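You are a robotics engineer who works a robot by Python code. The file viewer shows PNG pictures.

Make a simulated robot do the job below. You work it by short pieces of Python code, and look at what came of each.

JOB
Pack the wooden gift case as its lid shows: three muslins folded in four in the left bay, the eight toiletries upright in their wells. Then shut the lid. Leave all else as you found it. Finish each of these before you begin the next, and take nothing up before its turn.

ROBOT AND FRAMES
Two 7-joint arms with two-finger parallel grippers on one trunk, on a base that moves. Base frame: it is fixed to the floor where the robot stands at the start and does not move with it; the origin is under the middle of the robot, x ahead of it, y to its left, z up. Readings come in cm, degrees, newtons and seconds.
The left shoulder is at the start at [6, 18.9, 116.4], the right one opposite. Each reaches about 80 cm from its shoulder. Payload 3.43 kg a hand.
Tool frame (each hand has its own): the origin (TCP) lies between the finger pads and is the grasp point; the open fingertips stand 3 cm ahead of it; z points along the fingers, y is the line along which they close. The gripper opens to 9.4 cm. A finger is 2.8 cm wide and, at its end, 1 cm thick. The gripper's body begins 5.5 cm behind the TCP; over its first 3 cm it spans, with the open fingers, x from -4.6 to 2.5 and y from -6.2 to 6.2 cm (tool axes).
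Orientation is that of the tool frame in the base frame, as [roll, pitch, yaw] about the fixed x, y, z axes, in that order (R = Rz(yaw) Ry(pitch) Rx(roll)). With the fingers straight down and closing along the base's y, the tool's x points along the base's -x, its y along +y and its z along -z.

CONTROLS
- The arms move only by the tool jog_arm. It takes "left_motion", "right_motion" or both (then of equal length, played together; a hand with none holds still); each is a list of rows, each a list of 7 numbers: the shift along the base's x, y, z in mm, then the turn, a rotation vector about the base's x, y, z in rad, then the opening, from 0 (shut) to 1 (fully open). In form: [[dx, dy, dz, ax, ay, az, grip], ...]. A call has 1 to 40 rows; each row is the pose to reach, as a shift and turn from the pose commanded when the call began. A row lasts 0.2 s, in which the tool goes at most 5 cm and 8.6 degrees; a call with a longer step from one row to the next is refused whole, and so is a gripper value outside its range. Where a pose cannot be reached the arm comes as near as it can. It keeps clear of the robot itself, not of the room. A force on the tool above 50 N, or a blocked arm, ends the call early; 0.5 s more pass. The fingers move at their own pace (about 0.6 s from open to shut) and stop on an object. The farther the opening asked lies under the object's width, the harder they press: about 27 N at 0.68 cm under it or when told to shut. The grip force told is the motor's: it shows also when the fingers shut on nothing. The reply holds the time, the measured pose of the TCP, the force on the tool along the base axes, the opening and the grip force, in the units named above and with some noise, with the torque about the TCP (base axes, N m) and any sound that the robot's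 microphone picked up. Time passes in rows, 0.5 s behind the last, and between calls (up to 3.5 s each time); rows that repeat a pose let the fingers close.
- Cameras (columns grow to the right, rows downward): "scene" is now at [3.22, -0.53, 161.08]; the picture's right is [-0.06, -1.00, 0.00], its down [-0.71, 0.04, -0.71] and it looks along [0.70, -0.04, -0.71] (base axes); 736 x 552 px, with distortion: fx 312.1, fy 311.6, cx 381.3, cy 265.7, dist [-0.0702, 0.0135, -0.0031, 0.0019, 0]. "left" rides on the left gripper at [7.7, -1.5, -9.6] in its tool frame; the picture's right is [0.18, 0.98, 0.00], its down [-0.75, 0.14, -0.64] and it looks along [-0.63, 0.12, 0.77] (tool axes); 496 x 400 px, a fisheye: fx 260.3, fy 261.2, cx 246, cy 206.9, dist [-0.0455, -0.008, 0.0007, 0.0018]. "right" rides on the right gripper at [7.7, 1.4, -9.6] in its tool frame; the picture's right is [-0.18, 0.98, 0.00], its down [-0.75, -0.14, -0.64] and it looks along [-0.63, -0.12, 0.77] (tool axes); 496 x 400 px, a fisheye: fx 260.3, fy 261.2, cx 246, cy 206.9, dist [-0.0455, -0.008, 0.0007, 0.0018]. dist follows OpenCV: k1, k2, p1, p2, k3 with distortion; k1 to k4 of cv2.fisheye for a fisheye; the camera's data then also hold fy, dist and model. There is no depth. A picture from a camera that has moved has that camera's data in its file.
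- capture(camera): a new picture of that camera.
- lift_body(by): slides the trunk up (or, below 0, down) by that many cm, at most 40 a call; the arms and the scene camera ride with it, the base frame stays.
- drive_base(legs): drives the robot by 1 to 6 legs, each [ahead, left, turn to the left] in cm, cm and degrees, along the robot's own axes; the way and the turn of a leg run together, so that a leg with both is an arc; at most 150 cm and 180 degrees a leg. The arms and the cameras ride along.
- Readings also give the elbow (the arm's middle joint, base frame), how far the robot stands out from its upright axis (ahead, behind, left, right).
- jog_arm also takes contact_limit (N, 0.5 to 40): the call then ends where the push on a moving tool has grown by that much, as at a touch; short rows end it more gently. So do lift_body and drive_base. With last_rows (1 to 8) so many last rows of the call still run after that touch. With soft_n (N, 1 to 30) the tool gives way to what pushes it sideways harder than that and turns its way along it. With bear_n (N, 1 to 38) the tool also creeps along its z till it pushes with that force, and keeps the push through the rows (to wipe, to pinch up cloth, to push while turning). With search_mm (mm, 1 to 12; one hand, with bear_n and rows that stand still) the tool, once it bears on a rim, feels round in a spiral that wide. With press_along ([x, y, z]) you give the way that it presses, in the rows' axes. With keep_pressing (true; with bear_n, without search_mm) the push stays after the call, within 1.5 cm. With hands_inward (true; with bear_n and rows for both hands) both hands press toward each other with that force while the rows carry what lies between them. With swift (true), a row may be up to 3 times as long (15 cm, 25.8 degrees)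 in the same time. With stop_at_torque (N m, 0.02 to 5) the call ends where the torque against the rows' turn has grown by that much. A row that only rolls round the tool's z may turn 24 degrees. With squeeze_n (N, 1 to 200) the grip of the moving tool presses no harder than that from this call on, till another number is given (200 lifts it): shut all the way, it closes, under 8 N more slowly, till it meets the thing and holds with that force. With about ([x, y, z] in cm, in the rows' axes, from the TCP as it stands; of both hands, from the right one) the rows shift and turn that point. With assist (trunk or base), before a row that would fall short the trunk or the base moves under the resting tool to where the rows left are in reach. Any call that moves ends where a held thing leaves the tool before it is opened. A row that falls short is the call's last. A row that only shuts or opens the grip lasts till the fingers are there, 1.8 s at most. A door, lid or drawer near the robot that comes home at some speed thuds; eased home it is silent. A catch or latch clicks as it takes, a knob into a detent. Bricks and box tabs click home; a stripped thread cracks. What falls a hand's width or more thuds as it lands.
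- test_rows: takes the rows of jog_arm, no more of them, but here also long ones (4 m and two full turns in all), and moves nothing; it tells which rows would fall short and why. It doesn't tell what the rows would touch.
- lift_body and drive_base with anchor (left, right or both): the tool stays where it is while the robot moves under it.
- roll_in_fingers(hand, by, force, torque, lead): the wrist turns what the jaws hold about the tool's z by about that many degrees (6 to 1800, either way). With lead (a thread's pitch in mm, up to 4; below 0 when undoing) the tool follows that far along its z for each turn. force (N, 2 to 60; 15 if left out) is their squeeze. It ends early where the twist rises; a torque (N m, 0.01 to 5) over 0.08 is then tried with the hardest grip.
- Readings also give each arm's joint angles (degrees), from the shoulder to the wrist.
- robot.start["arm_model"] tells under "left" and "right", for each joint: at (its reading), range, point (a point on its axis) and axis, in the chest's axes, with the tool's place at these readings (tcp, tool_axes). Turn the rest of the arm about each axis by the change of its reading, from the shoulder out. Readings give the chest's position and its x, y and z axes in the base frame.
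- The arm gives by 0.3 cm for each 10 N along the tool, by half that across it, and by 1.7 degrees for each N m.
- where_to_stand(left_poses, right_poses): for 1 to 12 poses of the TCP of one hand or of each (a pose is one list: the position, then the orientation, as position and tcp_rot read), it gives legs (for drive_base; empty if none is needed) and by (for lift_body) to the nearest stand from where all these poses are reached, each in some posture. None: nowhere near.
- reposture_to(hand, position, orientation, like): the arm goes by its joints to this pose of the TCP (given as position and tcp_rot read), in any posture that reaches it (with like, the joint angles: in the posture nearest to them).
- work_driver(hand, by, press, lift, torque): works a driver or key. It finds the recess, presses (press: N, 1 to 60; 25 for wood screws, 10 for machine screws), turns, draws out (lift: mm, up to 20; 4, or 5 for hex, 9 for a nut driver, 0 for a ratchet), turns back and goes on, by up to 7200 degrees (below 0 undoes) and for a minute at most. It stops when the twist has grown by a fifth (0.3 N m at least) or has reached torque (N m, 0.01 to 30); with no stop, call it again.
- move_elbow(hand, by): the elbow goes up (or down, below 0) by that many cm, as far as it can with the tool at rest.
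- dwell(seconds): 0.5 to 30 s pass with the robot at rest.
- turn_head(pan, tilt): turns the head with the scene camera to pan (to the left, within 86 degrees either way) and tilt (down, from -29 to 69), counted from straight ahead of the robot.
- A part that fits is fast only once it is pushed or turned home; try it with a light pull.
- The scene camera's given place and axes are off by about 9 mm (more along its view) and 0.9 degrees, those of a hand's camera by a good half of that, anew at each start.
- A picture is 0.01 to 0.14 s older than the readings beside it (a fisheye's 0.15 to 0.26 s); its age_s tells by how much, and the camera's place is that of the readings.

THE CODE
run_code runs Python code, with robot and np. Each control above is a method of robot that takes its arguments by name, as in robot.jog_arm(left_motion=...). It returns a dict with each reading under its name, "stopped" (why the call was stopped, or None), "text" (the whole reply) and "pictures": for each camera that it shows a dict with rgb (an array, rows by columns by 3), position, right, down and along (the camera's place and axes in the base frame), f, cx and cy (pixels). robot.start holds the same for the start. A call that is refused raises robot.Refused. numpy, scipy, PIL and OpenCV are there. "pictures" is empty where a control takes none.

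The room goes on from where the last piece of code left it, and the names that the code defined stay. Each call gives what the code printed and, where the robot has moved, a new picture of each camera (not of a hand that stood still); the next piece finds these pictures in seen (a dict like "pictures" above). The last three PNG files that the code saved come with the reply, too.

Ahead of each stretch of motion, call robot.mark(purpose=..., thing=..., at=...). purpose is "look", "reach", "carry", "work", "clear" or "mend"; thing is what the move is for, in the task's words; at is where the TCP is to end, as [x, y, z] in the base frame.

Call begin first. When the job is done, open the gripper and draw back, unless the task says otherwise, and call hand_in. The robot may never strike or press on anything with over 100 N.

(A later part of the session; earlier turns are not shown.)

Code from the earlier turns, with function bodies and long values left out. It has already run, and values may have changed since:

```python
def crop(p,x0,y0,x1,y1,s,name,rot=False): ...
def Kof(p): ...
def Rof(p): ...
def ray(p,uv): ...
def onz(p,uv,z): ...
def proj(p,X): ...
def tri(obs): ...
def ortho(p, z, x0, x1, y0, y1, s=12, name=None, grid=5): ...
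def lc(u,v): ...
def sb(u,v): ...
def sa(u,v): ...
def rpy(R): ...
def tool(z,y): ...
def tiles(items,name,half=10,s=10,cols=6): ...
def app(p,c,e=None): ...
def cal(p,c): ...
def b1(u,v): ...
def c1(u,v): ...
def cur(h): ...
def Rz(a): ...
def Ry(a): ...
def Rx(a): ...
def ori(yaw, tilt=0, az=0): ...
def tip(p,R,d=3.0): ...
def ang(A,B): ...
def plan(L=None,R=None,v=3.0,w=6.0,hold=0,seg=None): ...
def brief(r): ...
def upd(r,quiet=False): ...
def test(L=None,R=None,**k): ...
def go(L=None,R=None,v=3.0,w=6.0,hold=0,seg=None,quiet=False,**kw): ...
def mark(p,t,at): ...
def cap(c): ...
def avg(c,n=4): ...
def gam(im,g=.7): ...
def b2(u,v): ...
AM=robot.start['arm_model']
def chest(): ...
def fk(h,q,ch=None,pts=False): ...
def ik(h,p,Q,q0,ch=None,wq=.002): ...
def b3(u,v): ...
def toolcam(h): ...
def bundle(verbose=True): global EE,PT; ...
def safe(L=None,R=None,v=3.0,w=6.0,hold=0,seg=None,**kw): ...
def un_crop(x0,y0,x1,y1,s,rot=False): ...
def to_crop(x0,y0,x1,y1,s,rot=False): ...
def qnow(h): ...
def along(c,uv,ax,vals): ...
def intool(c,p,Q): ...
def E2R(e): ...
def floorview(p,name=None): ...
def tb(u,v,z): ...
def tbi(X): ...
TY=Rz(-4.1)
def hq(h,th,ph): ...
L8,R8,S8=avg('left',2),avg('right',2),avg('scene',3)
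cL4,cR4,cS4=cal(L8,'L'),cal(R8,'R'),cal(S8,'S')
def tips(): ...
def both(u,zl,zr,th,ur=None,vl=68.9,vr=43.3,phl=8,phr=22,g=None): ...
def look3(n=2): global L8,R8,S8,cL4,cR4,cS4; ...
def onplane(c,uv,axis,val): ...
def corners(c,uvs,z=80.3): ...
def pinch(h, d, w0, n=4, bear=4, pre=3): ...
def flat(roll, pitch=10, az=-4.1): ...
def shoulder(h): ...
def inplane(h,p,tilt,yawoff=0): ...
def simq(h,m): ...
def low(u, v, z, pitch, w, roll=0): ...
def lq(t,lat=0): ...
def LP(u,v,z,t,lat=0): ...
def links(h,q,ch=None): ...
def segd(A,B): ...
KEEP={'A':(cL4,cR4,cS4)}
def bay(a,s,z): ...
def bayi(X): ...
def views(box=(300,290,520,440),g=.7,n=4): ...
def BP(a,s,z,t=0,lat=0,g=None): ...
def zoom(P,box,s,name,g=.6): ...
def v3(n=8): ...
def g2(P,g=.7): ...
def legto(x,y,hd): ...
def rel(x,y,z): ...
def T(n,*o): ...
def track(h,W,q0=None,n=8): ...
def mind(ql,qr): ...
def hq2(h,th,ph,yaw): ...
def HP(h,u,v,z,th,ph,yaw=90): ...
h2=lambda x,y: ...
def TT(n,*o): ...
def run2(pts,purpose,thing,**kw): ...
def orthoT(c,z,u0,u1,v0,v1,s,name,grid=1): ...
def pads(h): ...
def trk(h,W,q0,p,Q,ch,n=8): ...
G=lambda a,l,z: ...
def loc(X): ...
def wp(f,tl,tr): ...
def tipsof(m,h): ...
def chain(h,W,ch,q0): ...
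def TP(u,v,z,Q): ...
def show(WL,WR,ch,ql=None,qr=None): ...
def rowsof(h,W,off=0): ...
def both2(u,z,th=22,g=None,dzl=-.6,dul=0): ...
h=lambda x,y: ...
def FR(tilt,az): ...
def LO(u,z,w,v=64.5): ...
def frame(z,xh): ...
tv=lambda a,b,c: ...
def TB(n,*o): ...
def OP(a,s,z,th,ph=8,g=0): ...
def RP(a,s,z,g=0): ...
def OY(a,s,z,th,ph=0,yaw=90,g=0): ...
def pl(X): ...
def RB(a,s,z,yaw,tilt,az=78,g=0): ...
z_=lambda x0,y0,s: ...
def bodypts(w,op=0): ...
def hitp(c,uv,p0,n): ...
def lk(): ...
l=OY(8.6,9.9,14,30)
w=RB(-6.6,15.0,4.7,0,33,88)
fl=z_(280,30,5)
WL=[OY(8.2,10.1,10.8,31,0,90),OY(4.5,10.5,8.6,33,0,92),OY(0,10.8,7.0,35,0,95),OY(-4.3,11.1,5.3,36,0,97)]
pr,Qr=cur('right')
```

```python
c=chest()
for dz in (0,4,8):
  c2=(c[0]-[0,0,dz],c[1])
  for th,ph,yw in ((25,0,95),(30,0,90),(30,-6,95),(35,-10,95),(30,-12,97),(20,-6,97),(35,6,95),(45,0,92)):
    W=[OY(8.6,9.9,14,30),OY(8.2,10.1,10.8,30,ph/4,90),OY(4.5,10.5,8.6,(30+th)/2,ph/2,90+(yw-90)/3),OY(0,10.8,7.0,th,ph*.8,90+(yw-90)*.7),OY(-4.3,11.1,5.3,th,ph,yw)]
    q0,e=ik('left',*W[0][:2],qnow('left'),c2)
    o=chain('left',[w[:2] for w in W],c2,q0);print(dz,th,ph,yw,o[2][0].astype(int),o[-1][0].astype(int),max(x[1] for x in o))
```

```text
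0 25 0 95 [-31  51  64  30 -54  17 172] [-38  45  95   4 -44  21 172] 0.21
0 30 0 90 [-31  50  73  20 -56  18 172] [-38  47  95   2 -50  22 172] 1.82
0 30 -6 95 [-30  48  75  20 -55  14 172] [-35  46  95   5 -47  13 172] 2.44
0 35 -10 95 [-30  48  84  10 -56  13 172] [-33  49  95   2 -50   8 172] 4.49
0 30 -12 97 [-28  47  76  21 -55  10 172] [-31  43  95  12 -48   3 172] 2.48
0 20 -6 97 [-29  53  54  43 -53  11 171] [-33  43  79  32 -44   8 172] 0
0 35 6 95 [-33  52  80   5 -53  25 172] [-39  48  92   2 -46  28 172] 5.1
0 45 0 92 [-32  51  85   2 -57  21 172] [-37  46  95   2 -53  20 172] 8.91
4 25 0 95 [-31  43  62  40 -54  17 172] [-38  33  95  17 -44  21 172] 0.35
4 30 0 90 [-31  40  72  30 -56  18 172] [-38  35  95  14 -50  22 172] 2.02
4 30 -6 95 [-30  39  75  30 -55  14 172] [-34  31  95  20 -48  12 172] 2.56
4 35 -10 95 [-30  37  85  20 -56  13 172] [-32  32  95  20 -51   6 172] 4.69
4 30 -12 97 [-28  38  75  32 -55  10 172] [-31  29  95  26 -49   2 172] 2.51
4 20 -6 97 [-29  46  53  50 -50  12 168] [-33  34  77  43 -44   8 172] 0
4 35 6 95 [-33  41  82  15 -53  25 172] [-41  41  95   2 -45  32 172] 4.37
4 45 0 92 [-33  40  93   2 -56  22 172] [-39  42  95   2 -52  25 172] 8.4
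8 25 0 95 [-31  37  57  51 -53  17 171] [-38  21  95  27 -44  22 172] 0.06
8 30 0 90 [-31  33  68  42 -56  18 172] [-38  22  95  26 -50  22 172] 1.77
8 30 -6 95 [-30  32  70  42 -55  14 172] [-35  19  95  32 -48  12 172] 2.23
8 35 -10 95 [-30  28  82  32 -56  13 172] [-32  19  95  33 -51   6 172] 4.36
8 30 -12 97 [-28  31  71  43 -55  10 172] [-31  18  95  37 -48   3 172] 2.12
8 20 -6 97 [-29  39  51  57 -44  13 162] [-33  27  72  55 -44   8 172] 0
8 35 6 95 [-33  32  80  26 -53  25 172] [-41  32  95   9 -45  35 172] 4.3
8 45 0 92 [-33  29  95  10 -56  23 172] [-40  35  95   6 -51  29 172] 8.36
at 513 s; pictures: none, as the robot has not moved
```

```python
WL=[OY(8.2,10.1,11,27,-1.5,90),OY(4.8,10.5,9.0,24,-3,92),OY(0.5,10.8,7.6,21,-4.5,94)]
WR=[RB(-9,25,16,0,38,88,.12),RB(-11,29,18.5,0,38,88,.12),RB(-13,32,21,0,38,88,.12)]
show([w[:2] for w in WL],[w[:2] for w in WR],chest())
mark('work','grey muslin',WL[-1][0])
safe(L=WL,R=WR,v=1.5,w=4)
views((330,310,430,410),.7,6)
zoom(S8,(330,310,430,410),9,'s.png',.6)
```

```text
[-27  56  44  45 -49  14 163] 0 [  21   58   10  104 -118  -41   99] 0 23.0
   [-28  54  49  47 -49  11 166] 0 [  29   54    9  107 -126  -43  101] 0 26.7
   [-30  49  57  47 -49   8 171] 0 [  34   50    8  110 -133  -45  102] 0 28.7
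left [60.51, 10.71, 90.42] [-159.1, -5.5, -92.1] F [0.0, -0.1, -0.4] w 0.24 6.3 q [-30.2, 46.3, 69.4, 33.4, -33.2, 12.0, 154.7]
right [46.49, -11.69, 103.32] [141.8, 1.4, 175.3] F [-0.2, 0.1, -0.5] w 1.14 0.0 q [34.4, 50.9, 7.4, 110.4, -131.9, -44.9, 101.1]
t 515.4 base [11.66, 17.92, -4.2] stopped None ["left joints allow a turn about the tool's z of: [360.0, -30.0]", "right joints allow a turn about the tool's z of: [70.0, -280.0]", 'stops so far: 2, the hardest at 50 N']
at 515 s; pictures: scene, right, left, l.png, r.png, s.png
```

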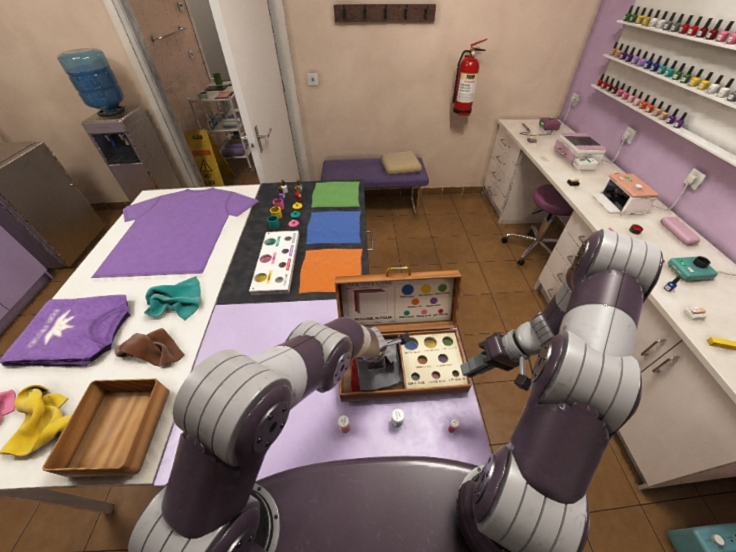

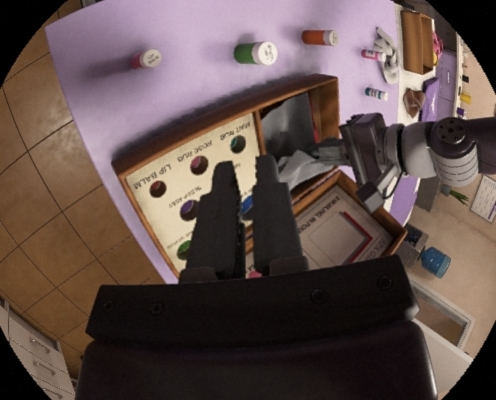

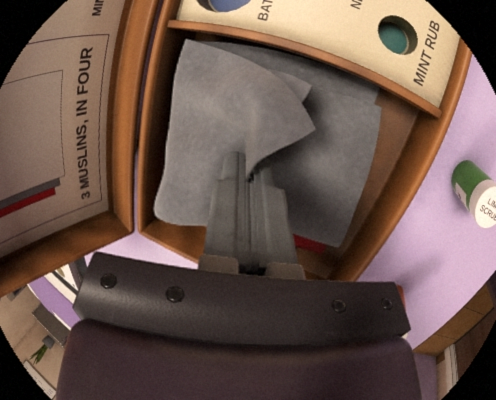

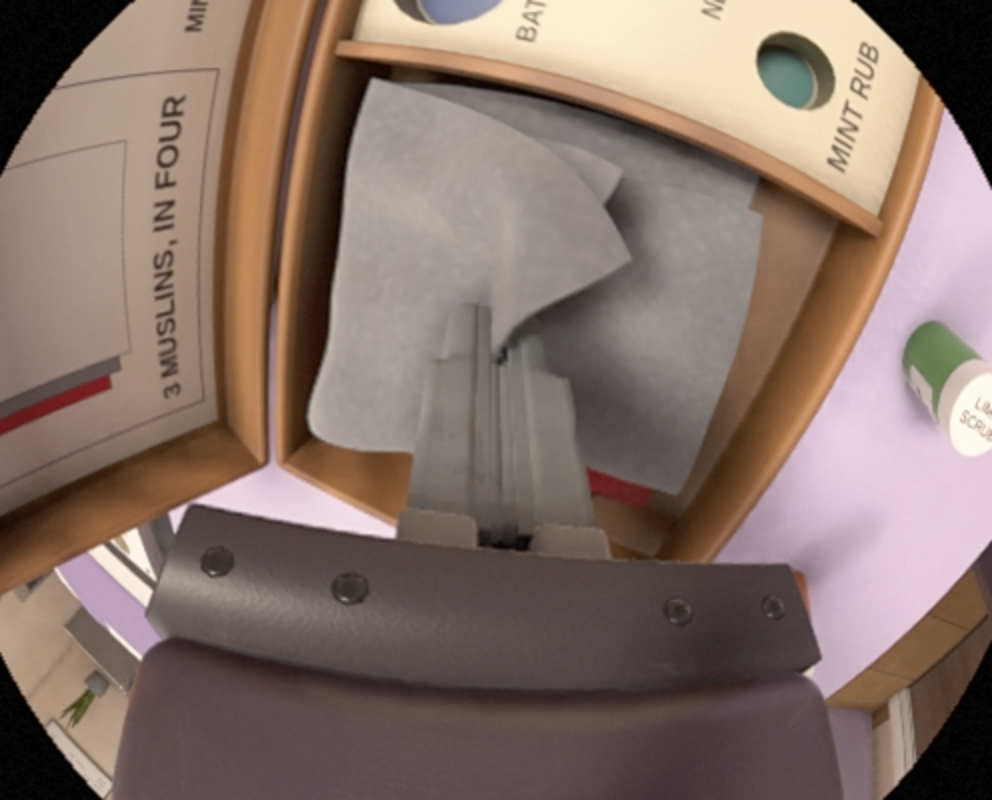

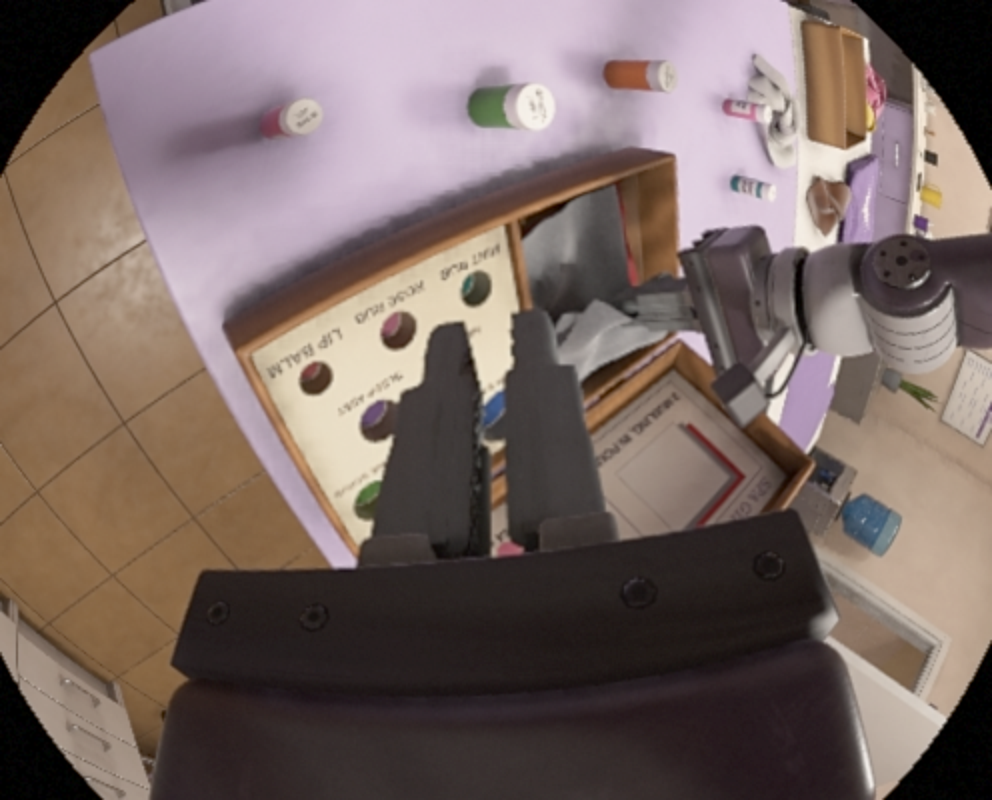

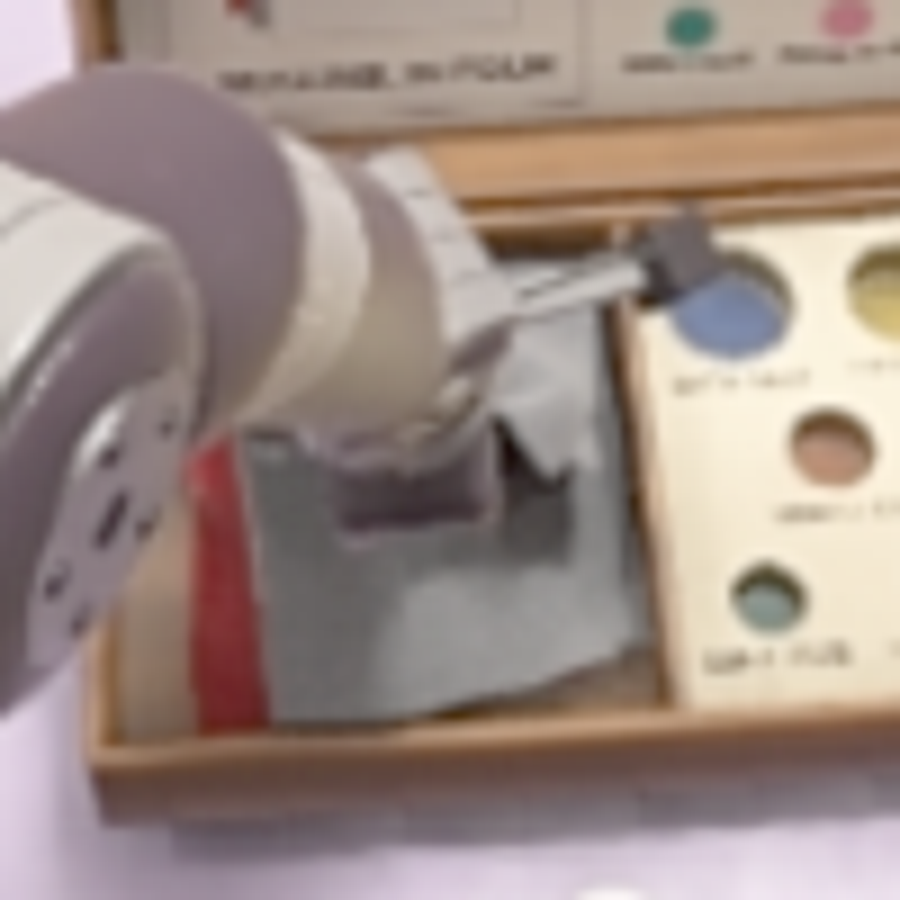

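```python
fs=z_(330,310,9)
TB('outer',(cL4,h(632,260)),(cS4,fs(555,480)),(cR4,h(597,298)))
TB('inner',(cL4,h(622,170)),(cS4,fs(596,472)),(cR4,h(568,312)))
print([bayi(onz(cL4,h(*q),84.5)) for q in ((372,78),(335,250),(310,420))])
print([bayi(onz(cL4,h(*q),82.3)) for q in ((763,213),(757,178),(735,350),(680,495))])
zoom(R8,(265,120,355,205),10,'r.png',.5)
```

```text
outer [-2.6 14.8  8.3] 2.3
inner [-1.6 16.5  6.8] 4.0
[array([ 7.7, 17.5,  4.5]), array([ 7.9, 10.7,  4.5]), array([8.3, 2.3, 4.5])]
[array([-6.2, 17. ,  2.3]), array([-5.6, 18.1,  2.3]), array([-7.3, 11.9,  2.3]), array([-8.2,  5.1,  2.3])]
at 515 s; pictures: r.png
```

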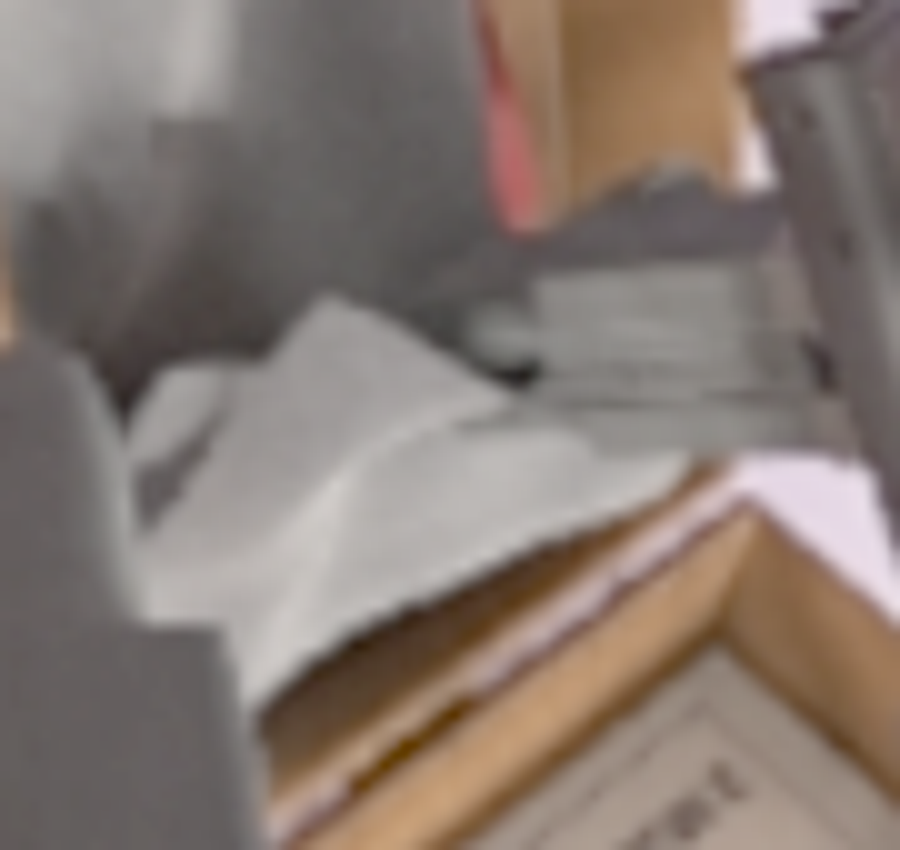

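```python
WL=[OY(-2.4,11.5,6.2,22,-5,95),OY(-4.3,12.0,4.5,24,-5,96)]
mark('work','grey muslin',WL[-1][0])
safe(L=WL,v=1.2,w=4)
views((330,310,430,410),.7,6)
zoom(S8,(330,310,430,410),9,'s.png',.6);zoom(R8,(255,85,355,205),8,'r.png',.5)
```

```text
left [55.45, 9.8, 87.29] [-156.7, -7.0, -90.4] F [-0.2, 0.3, -0.5] w 0.24 5.6 q [-36.2, 45.7, 92.2, 9.8, -45.0, 13.7, 173.6]
right [46.49, -11.69, 103.3] [141.8, 1.4, 175.3] F [-0.3, 0.3, -0.7] w 1.14 0.1 q [34.3, 51.0, 7.4, 110.4, -132.0, -44.9, 101.1]
t 517.2 base [11.66, 17.92, -4.2] stopped None ["left joints allow a turn about the tool's z of: [360.0, 0.0]", 'stops so far: 2, the hardest at 50 N']
at 517 s; pictures: scene, left, l.png, s.png, r.png
```

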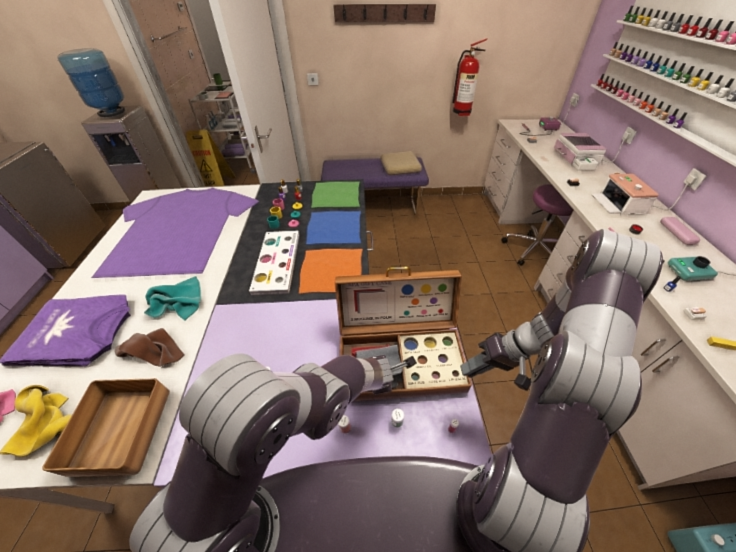

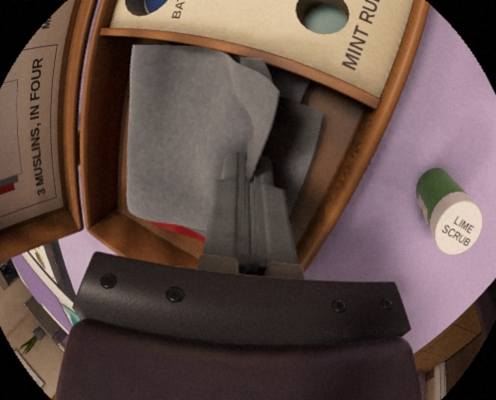

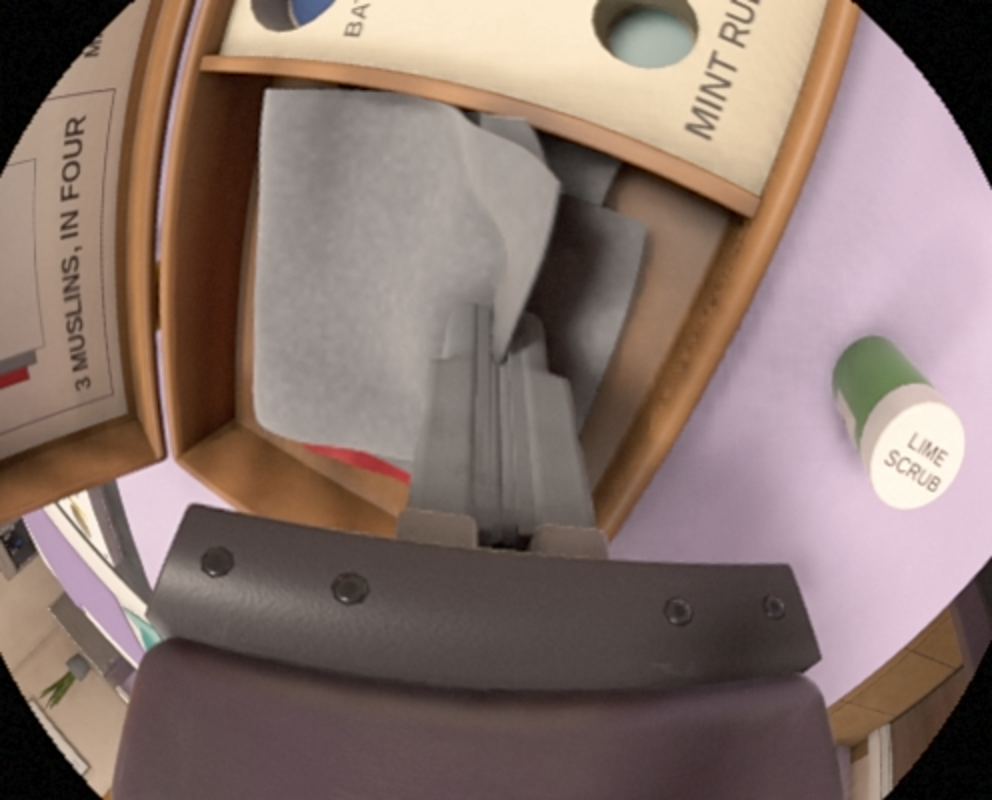

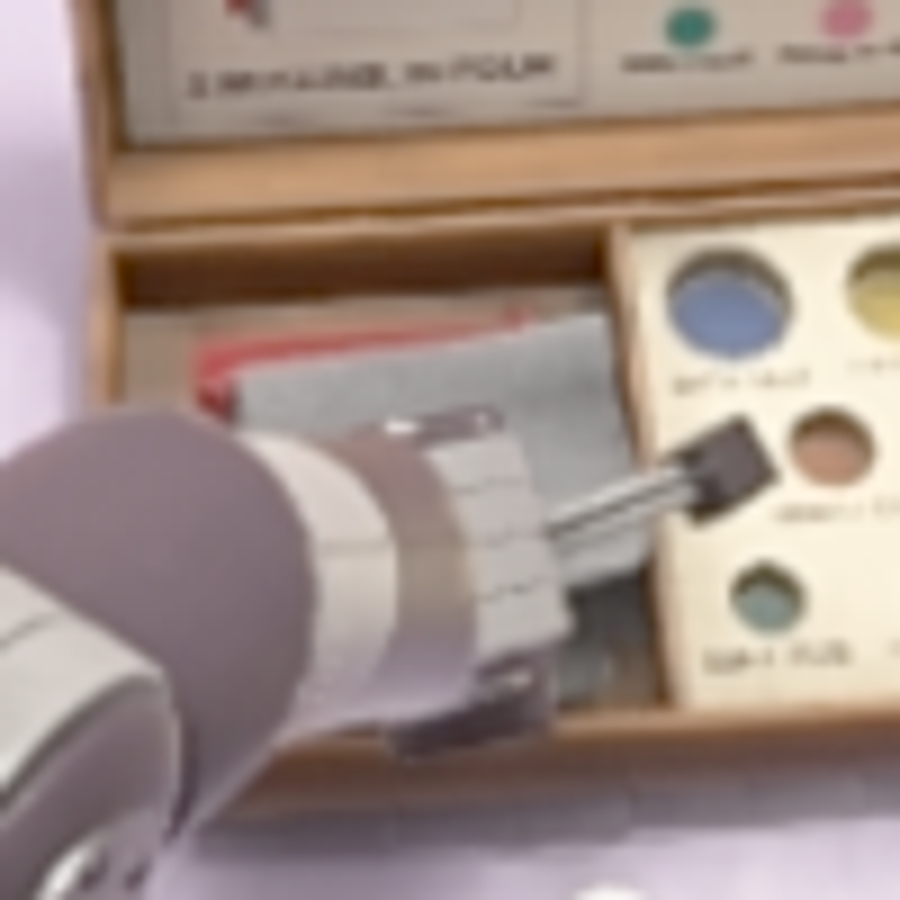

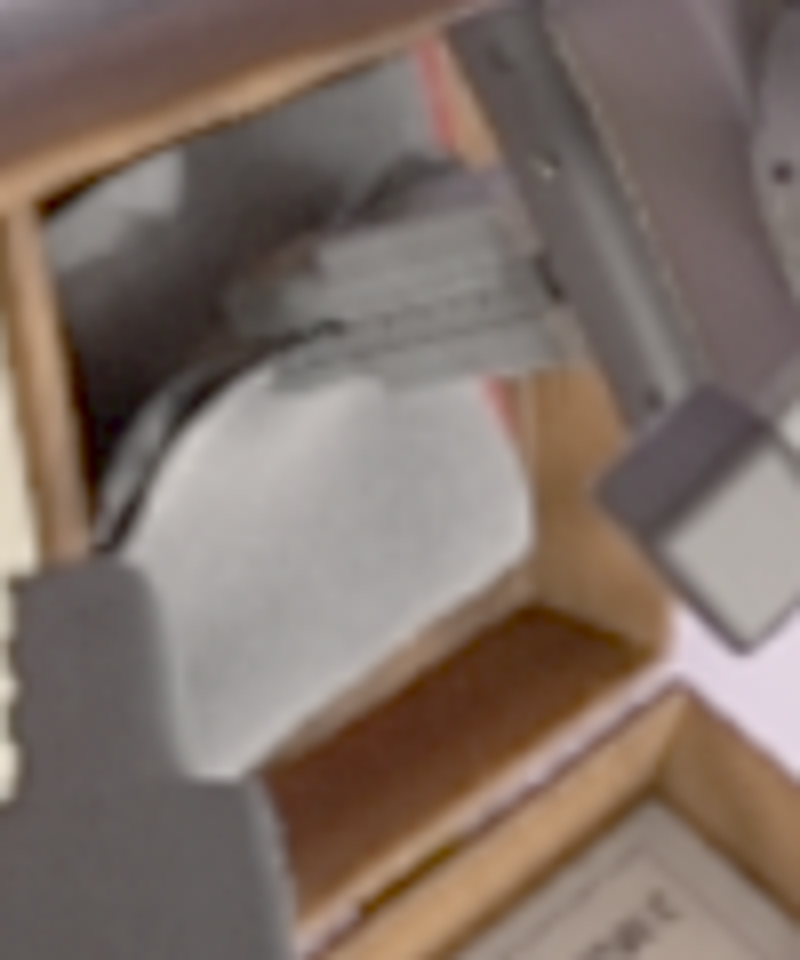

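```python
fs=z_(330,310,9)
TB('outer',(cL4,h(560,180)),(cS4,fs(575,590)))
TB('inner',(cL4,h(527,118)),(cS4,fs(640,565)))
TB('fold R',(cL4,h(265,89)),(cS4,fs(603,315)))
TB('fold L',(cL4,h(262,425)),(cS4,fs(240,380)),(cR4,z_(255,85,8)(532,545)))
print([bayi(onz(cL4,h(*q),82.3)) for q in ((645,226),(620,165),(590,420))])
zoom(L8,(210,40,340,200),7,'l.png',.7)
```

```text
outer [-3.5 16.3  0.2] 8.1
inner [-1.5 18.4 -1.5] 0.9
fold R [ 5.3 17.6  4.9] 2.2
fold L [4.  4.4 4.4] 1.4
[array([-7.1, 16.7,  2.3]), array([-5.8, 18.1,  2.3]), array([-8. , 10.1,  2.3])]
at 517 s; pictures: l.png
```

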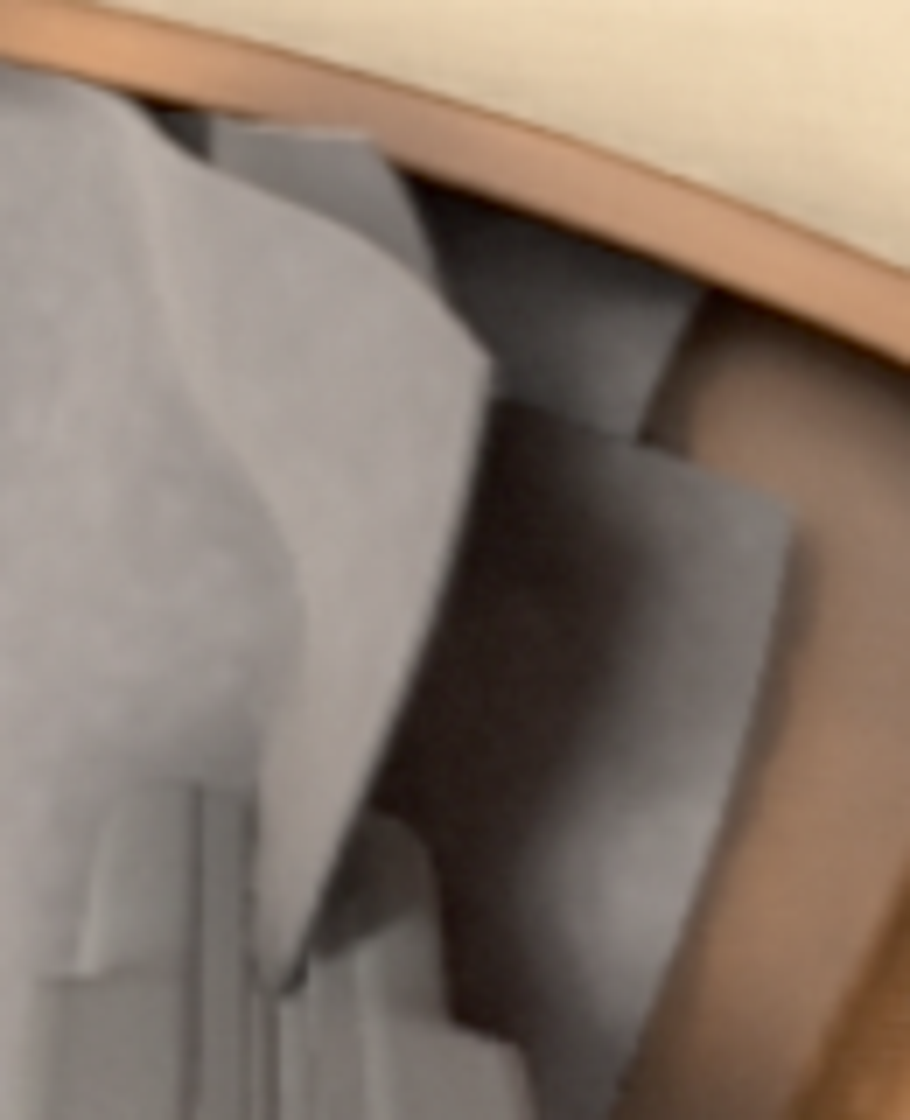

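```python
WL=[OY(-4.6,11.7,4.3,22,-5,95,0),OY(-4.8,11.7,4.4,22,-5,95,.25),OY(-6.3,11.5,7.5,20,-4,93,.25),OY(-7,10,15,14,0,88,.25)]
mark('clear','grey muslin',WL[-1][0])
safe(L=WL,v=2,w=4,seg=[1.5,2,2.5,3.5])
views((330,310,430,410),.7,6)
zoom(S8,(330,310,430,410),9,'s.png',.6);zoom(R8,(245,75,355,205),8,'r.png',.5)
```

```text
left [53.49, 11.74, 97.87] [-165.7, 0.5, -96.0] F [-0.3, 0.0, -0.5] w 2.4 0.0 q [-35.2, 20.6, 77.8, 50.6, -23.8, 20.6, 144.7]
right [46.5, -11.71, 103.29] [141.8, 1.4, 175.3] F [-0.3, 0.3, -0.1] w 1.14 0.1 q [34.3, 49.8, 10.0, 108.8, -132.1, -45.1, 101.3]
t 519.9 base [11.66, 17.92, -4.2] stopped None ["left joints allow a turn about the tool's z of: [360.0, -30.0]", 'stops so far: 2, the hardest at 50 N']
at 520 s; pictures: scene, left, l.png, s.png, r.png
```

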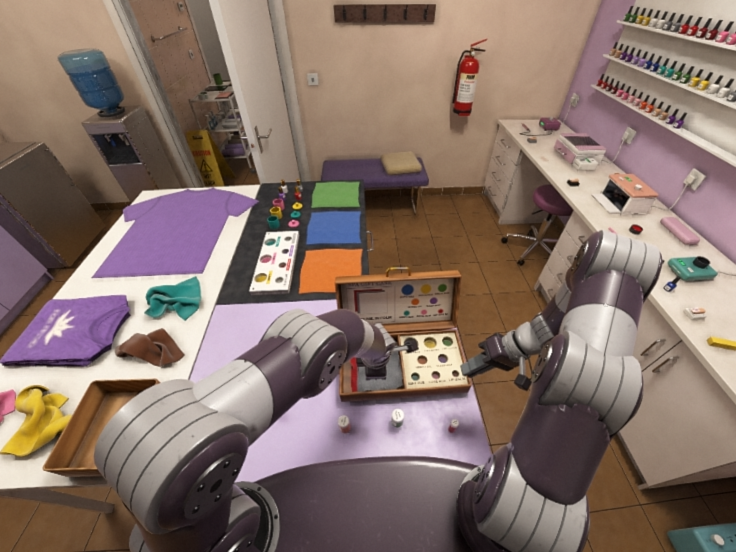

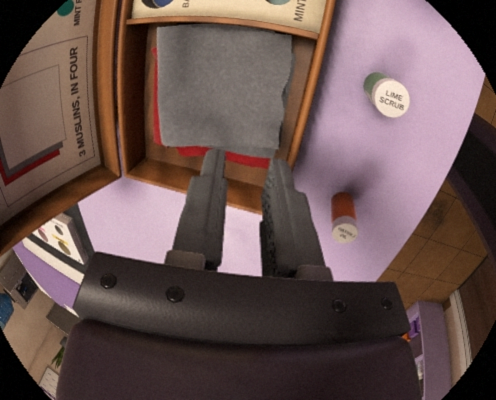

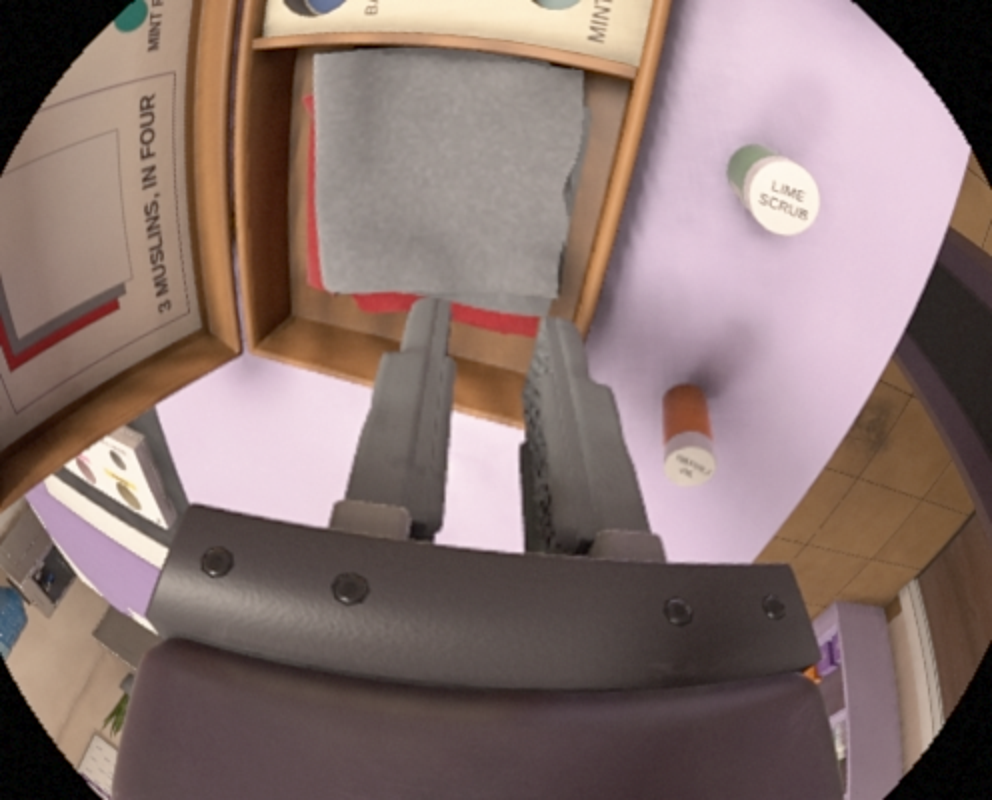

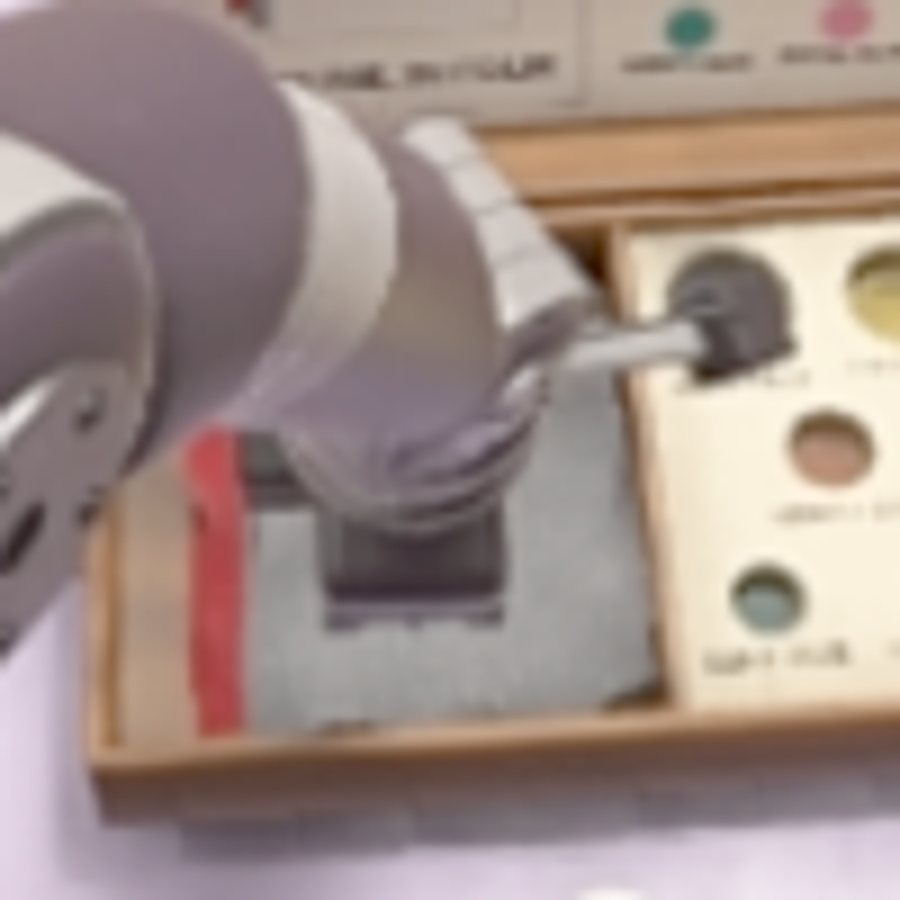

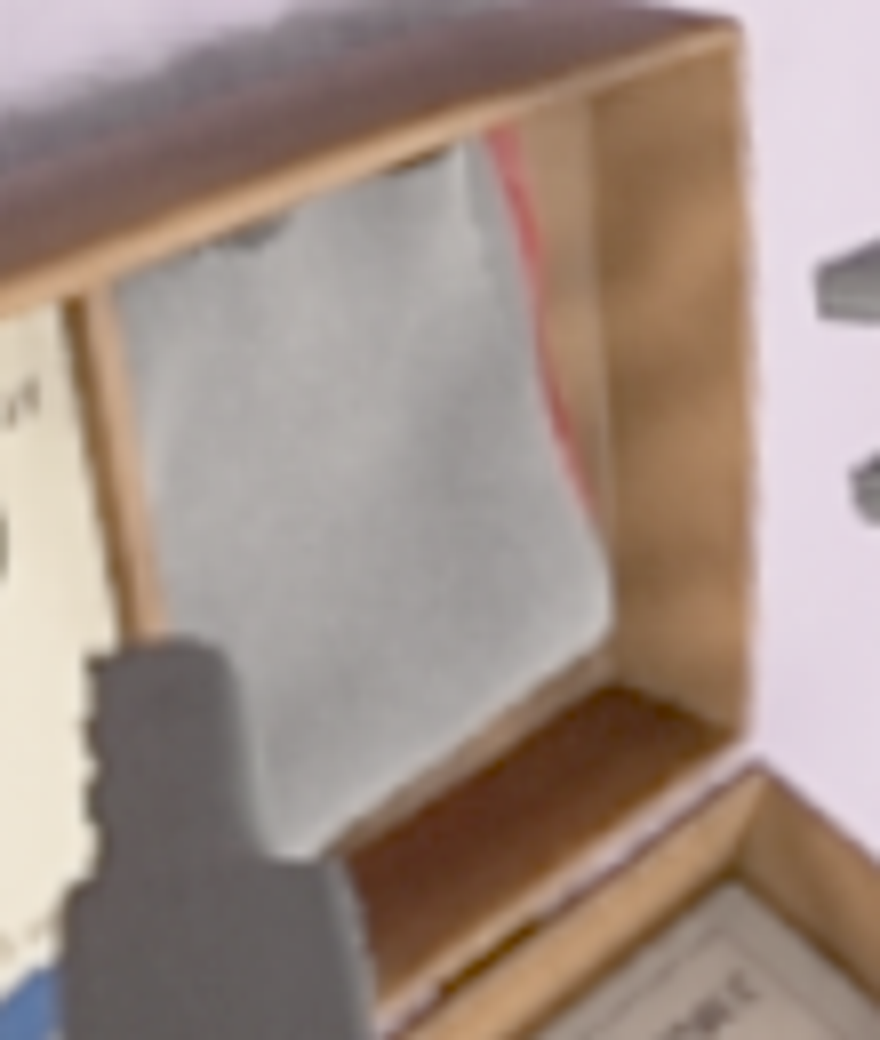

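```python
for i,c in enumerate(KEEP['W']): print(c['model'],tbi(c['position']),np.round(c['along'],2),proj(c,tb(18,77,1)))
for i,c in enumerate(KEEP['W']):
    orthoT(c,0.5,4,36,62,92,30,'w%d.png'%i,2)
```

```text
fisheye [-5.3 73.6 27.4] [ 0.73  0.06 -0.68] [245.76867041 180.18848237]
fisheye [-0.2 46.3 21.6] [ 0.69 -0.17 -0.7 ] [479.39858033 160.9509347 ]
radial [-36.9  54.9  71. ] [ 0.69 -0.11 -0.71] [286.2089986  306.21980441]
at 520 s; pictures: w0.png, w1.png, w2.png
```

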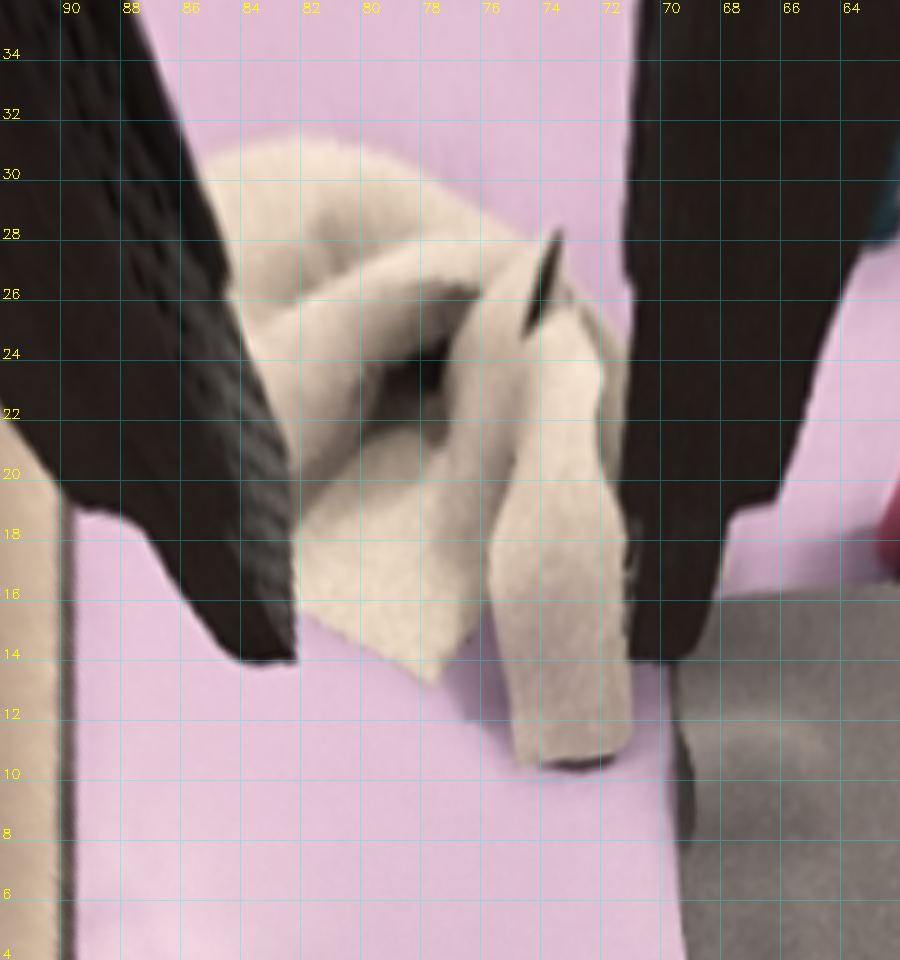

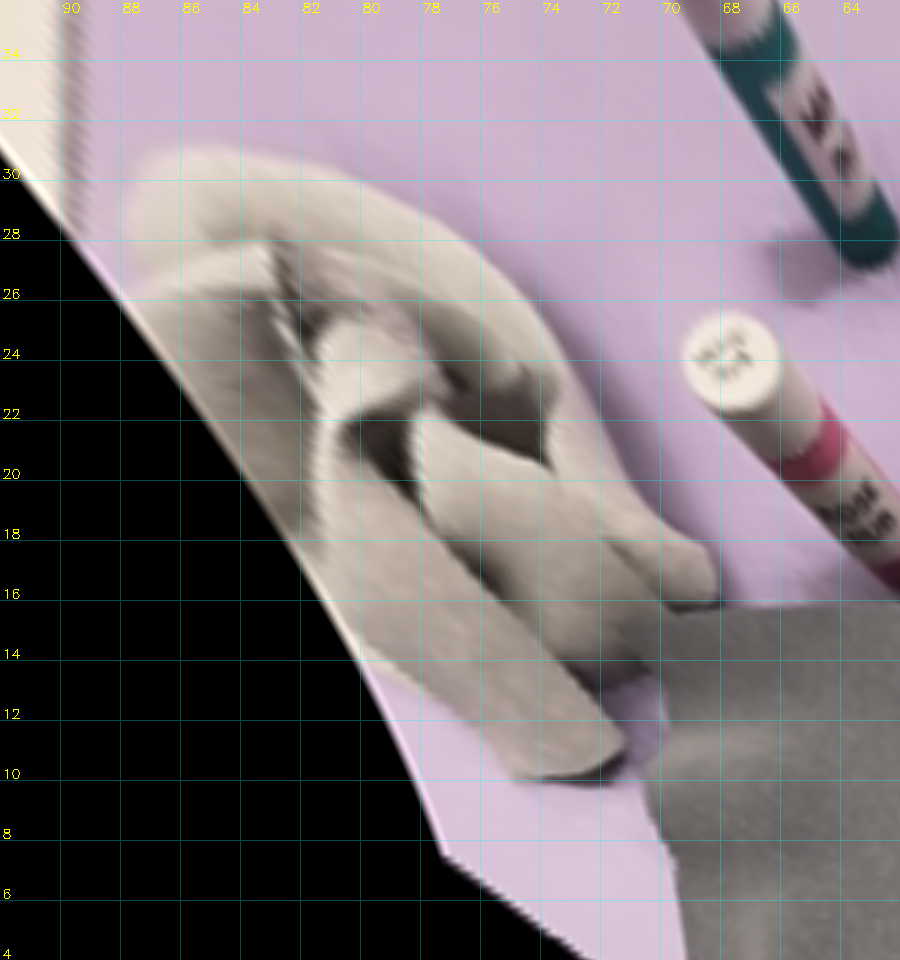

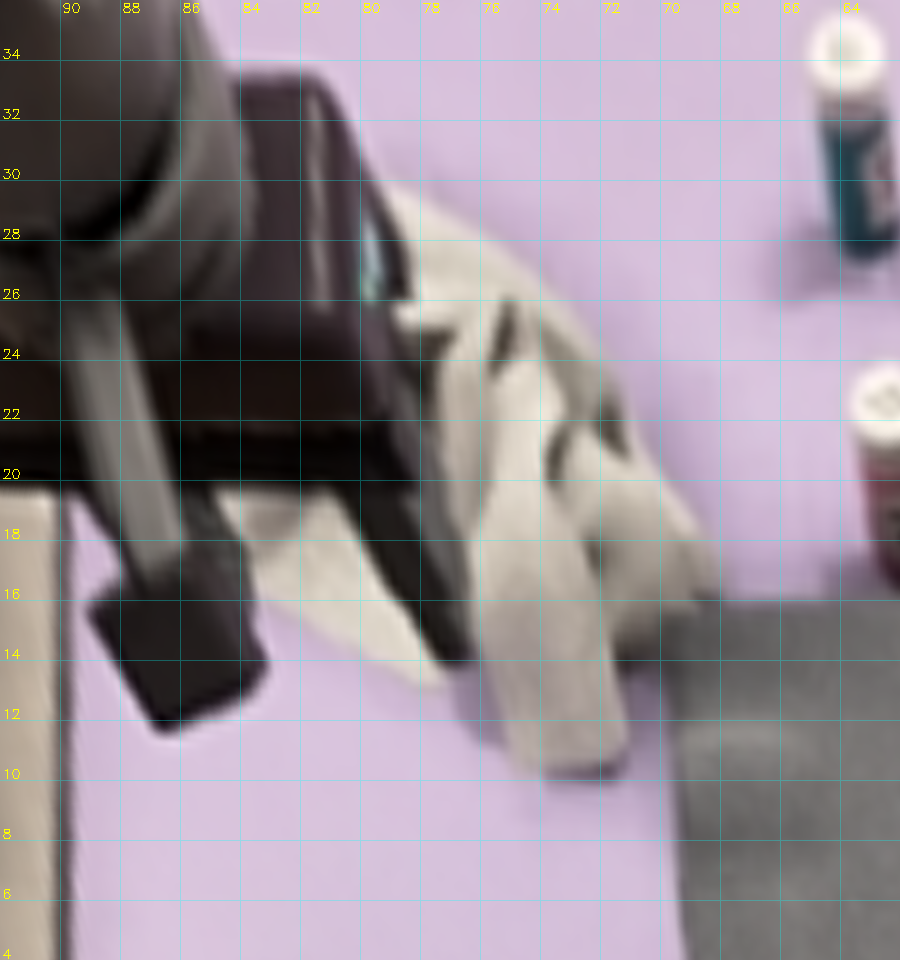

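```python
def stand(u,v,psi,z):
    hd=psi-4.1;p=tb(u,v,0);return (np.array([p[0],p[1],z])+Rz(hd)@[.3,-.35,0],Rz(hd))
def FV(u,v,z,th,yaw,ph=0,g=None): Q=TY@Rz(90)@Ry(-th)@Rx(ph)@ori(yaw);return (tip(tb(u,v,z),Q),Q,g)
path=[(66,25,5),(73,22.5,12),(80,17,20),(89,12.9,25),(86,9.5,25),(80,5.5,22),(73,2.2,20)]
for (u,v,psi,z) in ((-33,62,20,122),(-35,60,30,122),(-38,55,45,122),(-33,68,10,122)):
    ch=stand(u,v,psi,z);print(u,v,psi,z)
    WL=[FV(-1.6,vv,zz,th,-90)[:2] for vv,zz,th in path];WR=[FV(21.9,vv,zz,th,90)[:2] for vv,zz,th in path]
    ql,e=ik('left',*WL[0],np.array([0,20,0,100,0,40,0.]),ch);qr,e2=ik('right',*WR[0],np.array([20,20,0,90,0,40,-100.]),ch)
    show(WL,WR,ch,ql,qr)
    Q=TY@ori(-33);print(' pinch',ik('left',tip(tb(15.5,78.5,0),Q),Q,ql,ch))
print(AM['left']['range'],AM['right']['range'])
```

```text
-33 62 20 122
   [-49  23   9 111  -7  39  34] 0 [  -3   38    7   86    6   48 -161] 0 14.0
   [-43  23  13 115 -19  35  39] 0 [  -7   44    7   81   15   44 -163] 0 15.6
   [-37  28  21 113 -41  30  54] 0 [ -11   54    7   74   29   37 -171] 0 15.7
   [-24  30  32 108 -65  28  67] 0 [ -18   70    3   58   33   38 -166] 0 16.2
   [-30  35  35 102 -65  27  73] 0 [ -15   63   22   49   36   36 -172] 0 15.1
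   [-38  43  34  97 -59  25  75] 0 [ -11   56   51   27   31   39 -172] 0 13.1
   [-47  53  29  91 -47  25  73] 0 [  -4   55   72    2   25   45 -172] 0.43 11.4
 pinch (array([-24.,  77.,   5.,  66.,   0.,  32., -30.]), 0.0)
-35 60 30 122
   [-52  29   7 103  -7  43  27] 0 [   7   37    7   88    6   47 -162] 0 14.1
   [-46  30  10 105 -18  39  31] 0 [   3   42    7   83   16   43 -164] 0 16.1
   [-41  35  16 105 -37  34  43] 0 [  -1   52    9   76   30   36 -172] 0 16.6
   [-30  40  21 101 -57  30  53] 0 [  -8   67    5   60   34   37 -168] 0 17.1
   [-35  45  23  98 -58  30  59] 0 [  -5   59   30   45   36   36 -172] 0 16.2
   [-42  52  23  93 -52  28  62] 0 [  -1   53   56   25   31   39 -172] 0 14.3
   [-51  60  19  87 -43  28  61] 0 [   6   53   75    2   25   45 -172] 0.58 11.8
 pinch (array([-31.,  92.,  -4.,  44.,   0.,  48., -32.]), 0.0)
-38 55 45 122
   [-56  40   3  89  -6  50  15] 0 [  22   37    7   87    6   47 -161] 0 14.2
   [-50  41   4  91 -17  46  17] 0 [  17   43    7   82   16   43 -163] 0 16.2
   [-46  47   9  89 -32  40  26] 0 [  13   53    8   75   29   36 -171] 0 17.1
   [-37  53  11  84 -45  36  29] 0 [   7   68    5   58   33   37 -166] 0 18.4
   [-40  57  13  82 -46  36  35] 0 [   9   62   24   49   36   36 -172] 0 18.0
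   [-47  62  13  79 -42  34  39] 0 [  14   54   52   28   31   38 -172] 0 16.1
   [-54  68  13  74 -36  35  41] 0 [  20   54   74    2   25   45 -172] 0.34 13.8
 pinch (array([-39., 104., -12.,  27.,   0.,  55., -39.]), 4.96)
-33 68 10 122
   [-49  24   9 110  -6  40  44] 0 [  -7   41    5   82    6   50 -167] 0 12.2
   [-44  23  13 115 -17  37  48] 0 [ -12   46    5   79   15   46 -169] 0 13.3
   [-38  28  21 115 -36  31  61] 0 [ -16   45   33   52   26   45 -172] 0 13.0
   [-26  28  33 112 -61  28  76] 0 [ -22   61   26   39   31   45 -168] 0 13.9
   [-31  34  35 106 -60  27  80] 0 [ -20   59   39   30   32   44 -172] 0 12.5
   [-39  44  32 100 -52  24  81] 0 [ -15   58   59    8   27   49 -172] 0 10.8
   [-48  54  27  91 -38  26  75] 0 [ -10   59   66    2   22   49 -172] 1.77 8.1
 pinch (array([-21.,  72.,   8.,  73.,   0.,  26., -22.]), 0.0)
[[-129.0, 129.0], [-18.0, 155.0], [-26.0, 95.0], [2.0, 147.0], [-164.0, 164.0], [-115.0, 55.0], [-172.0, 172.0]] [[-129.0, 129.0], [-18.0, 155.0], [-26.0, 95.0], [2.0, 147.0], [-164.0, 164.0], [-115.0, 55.0], [-172.0, 172.0]]
at 520 s; pictures: none, as the robot has not moved
```

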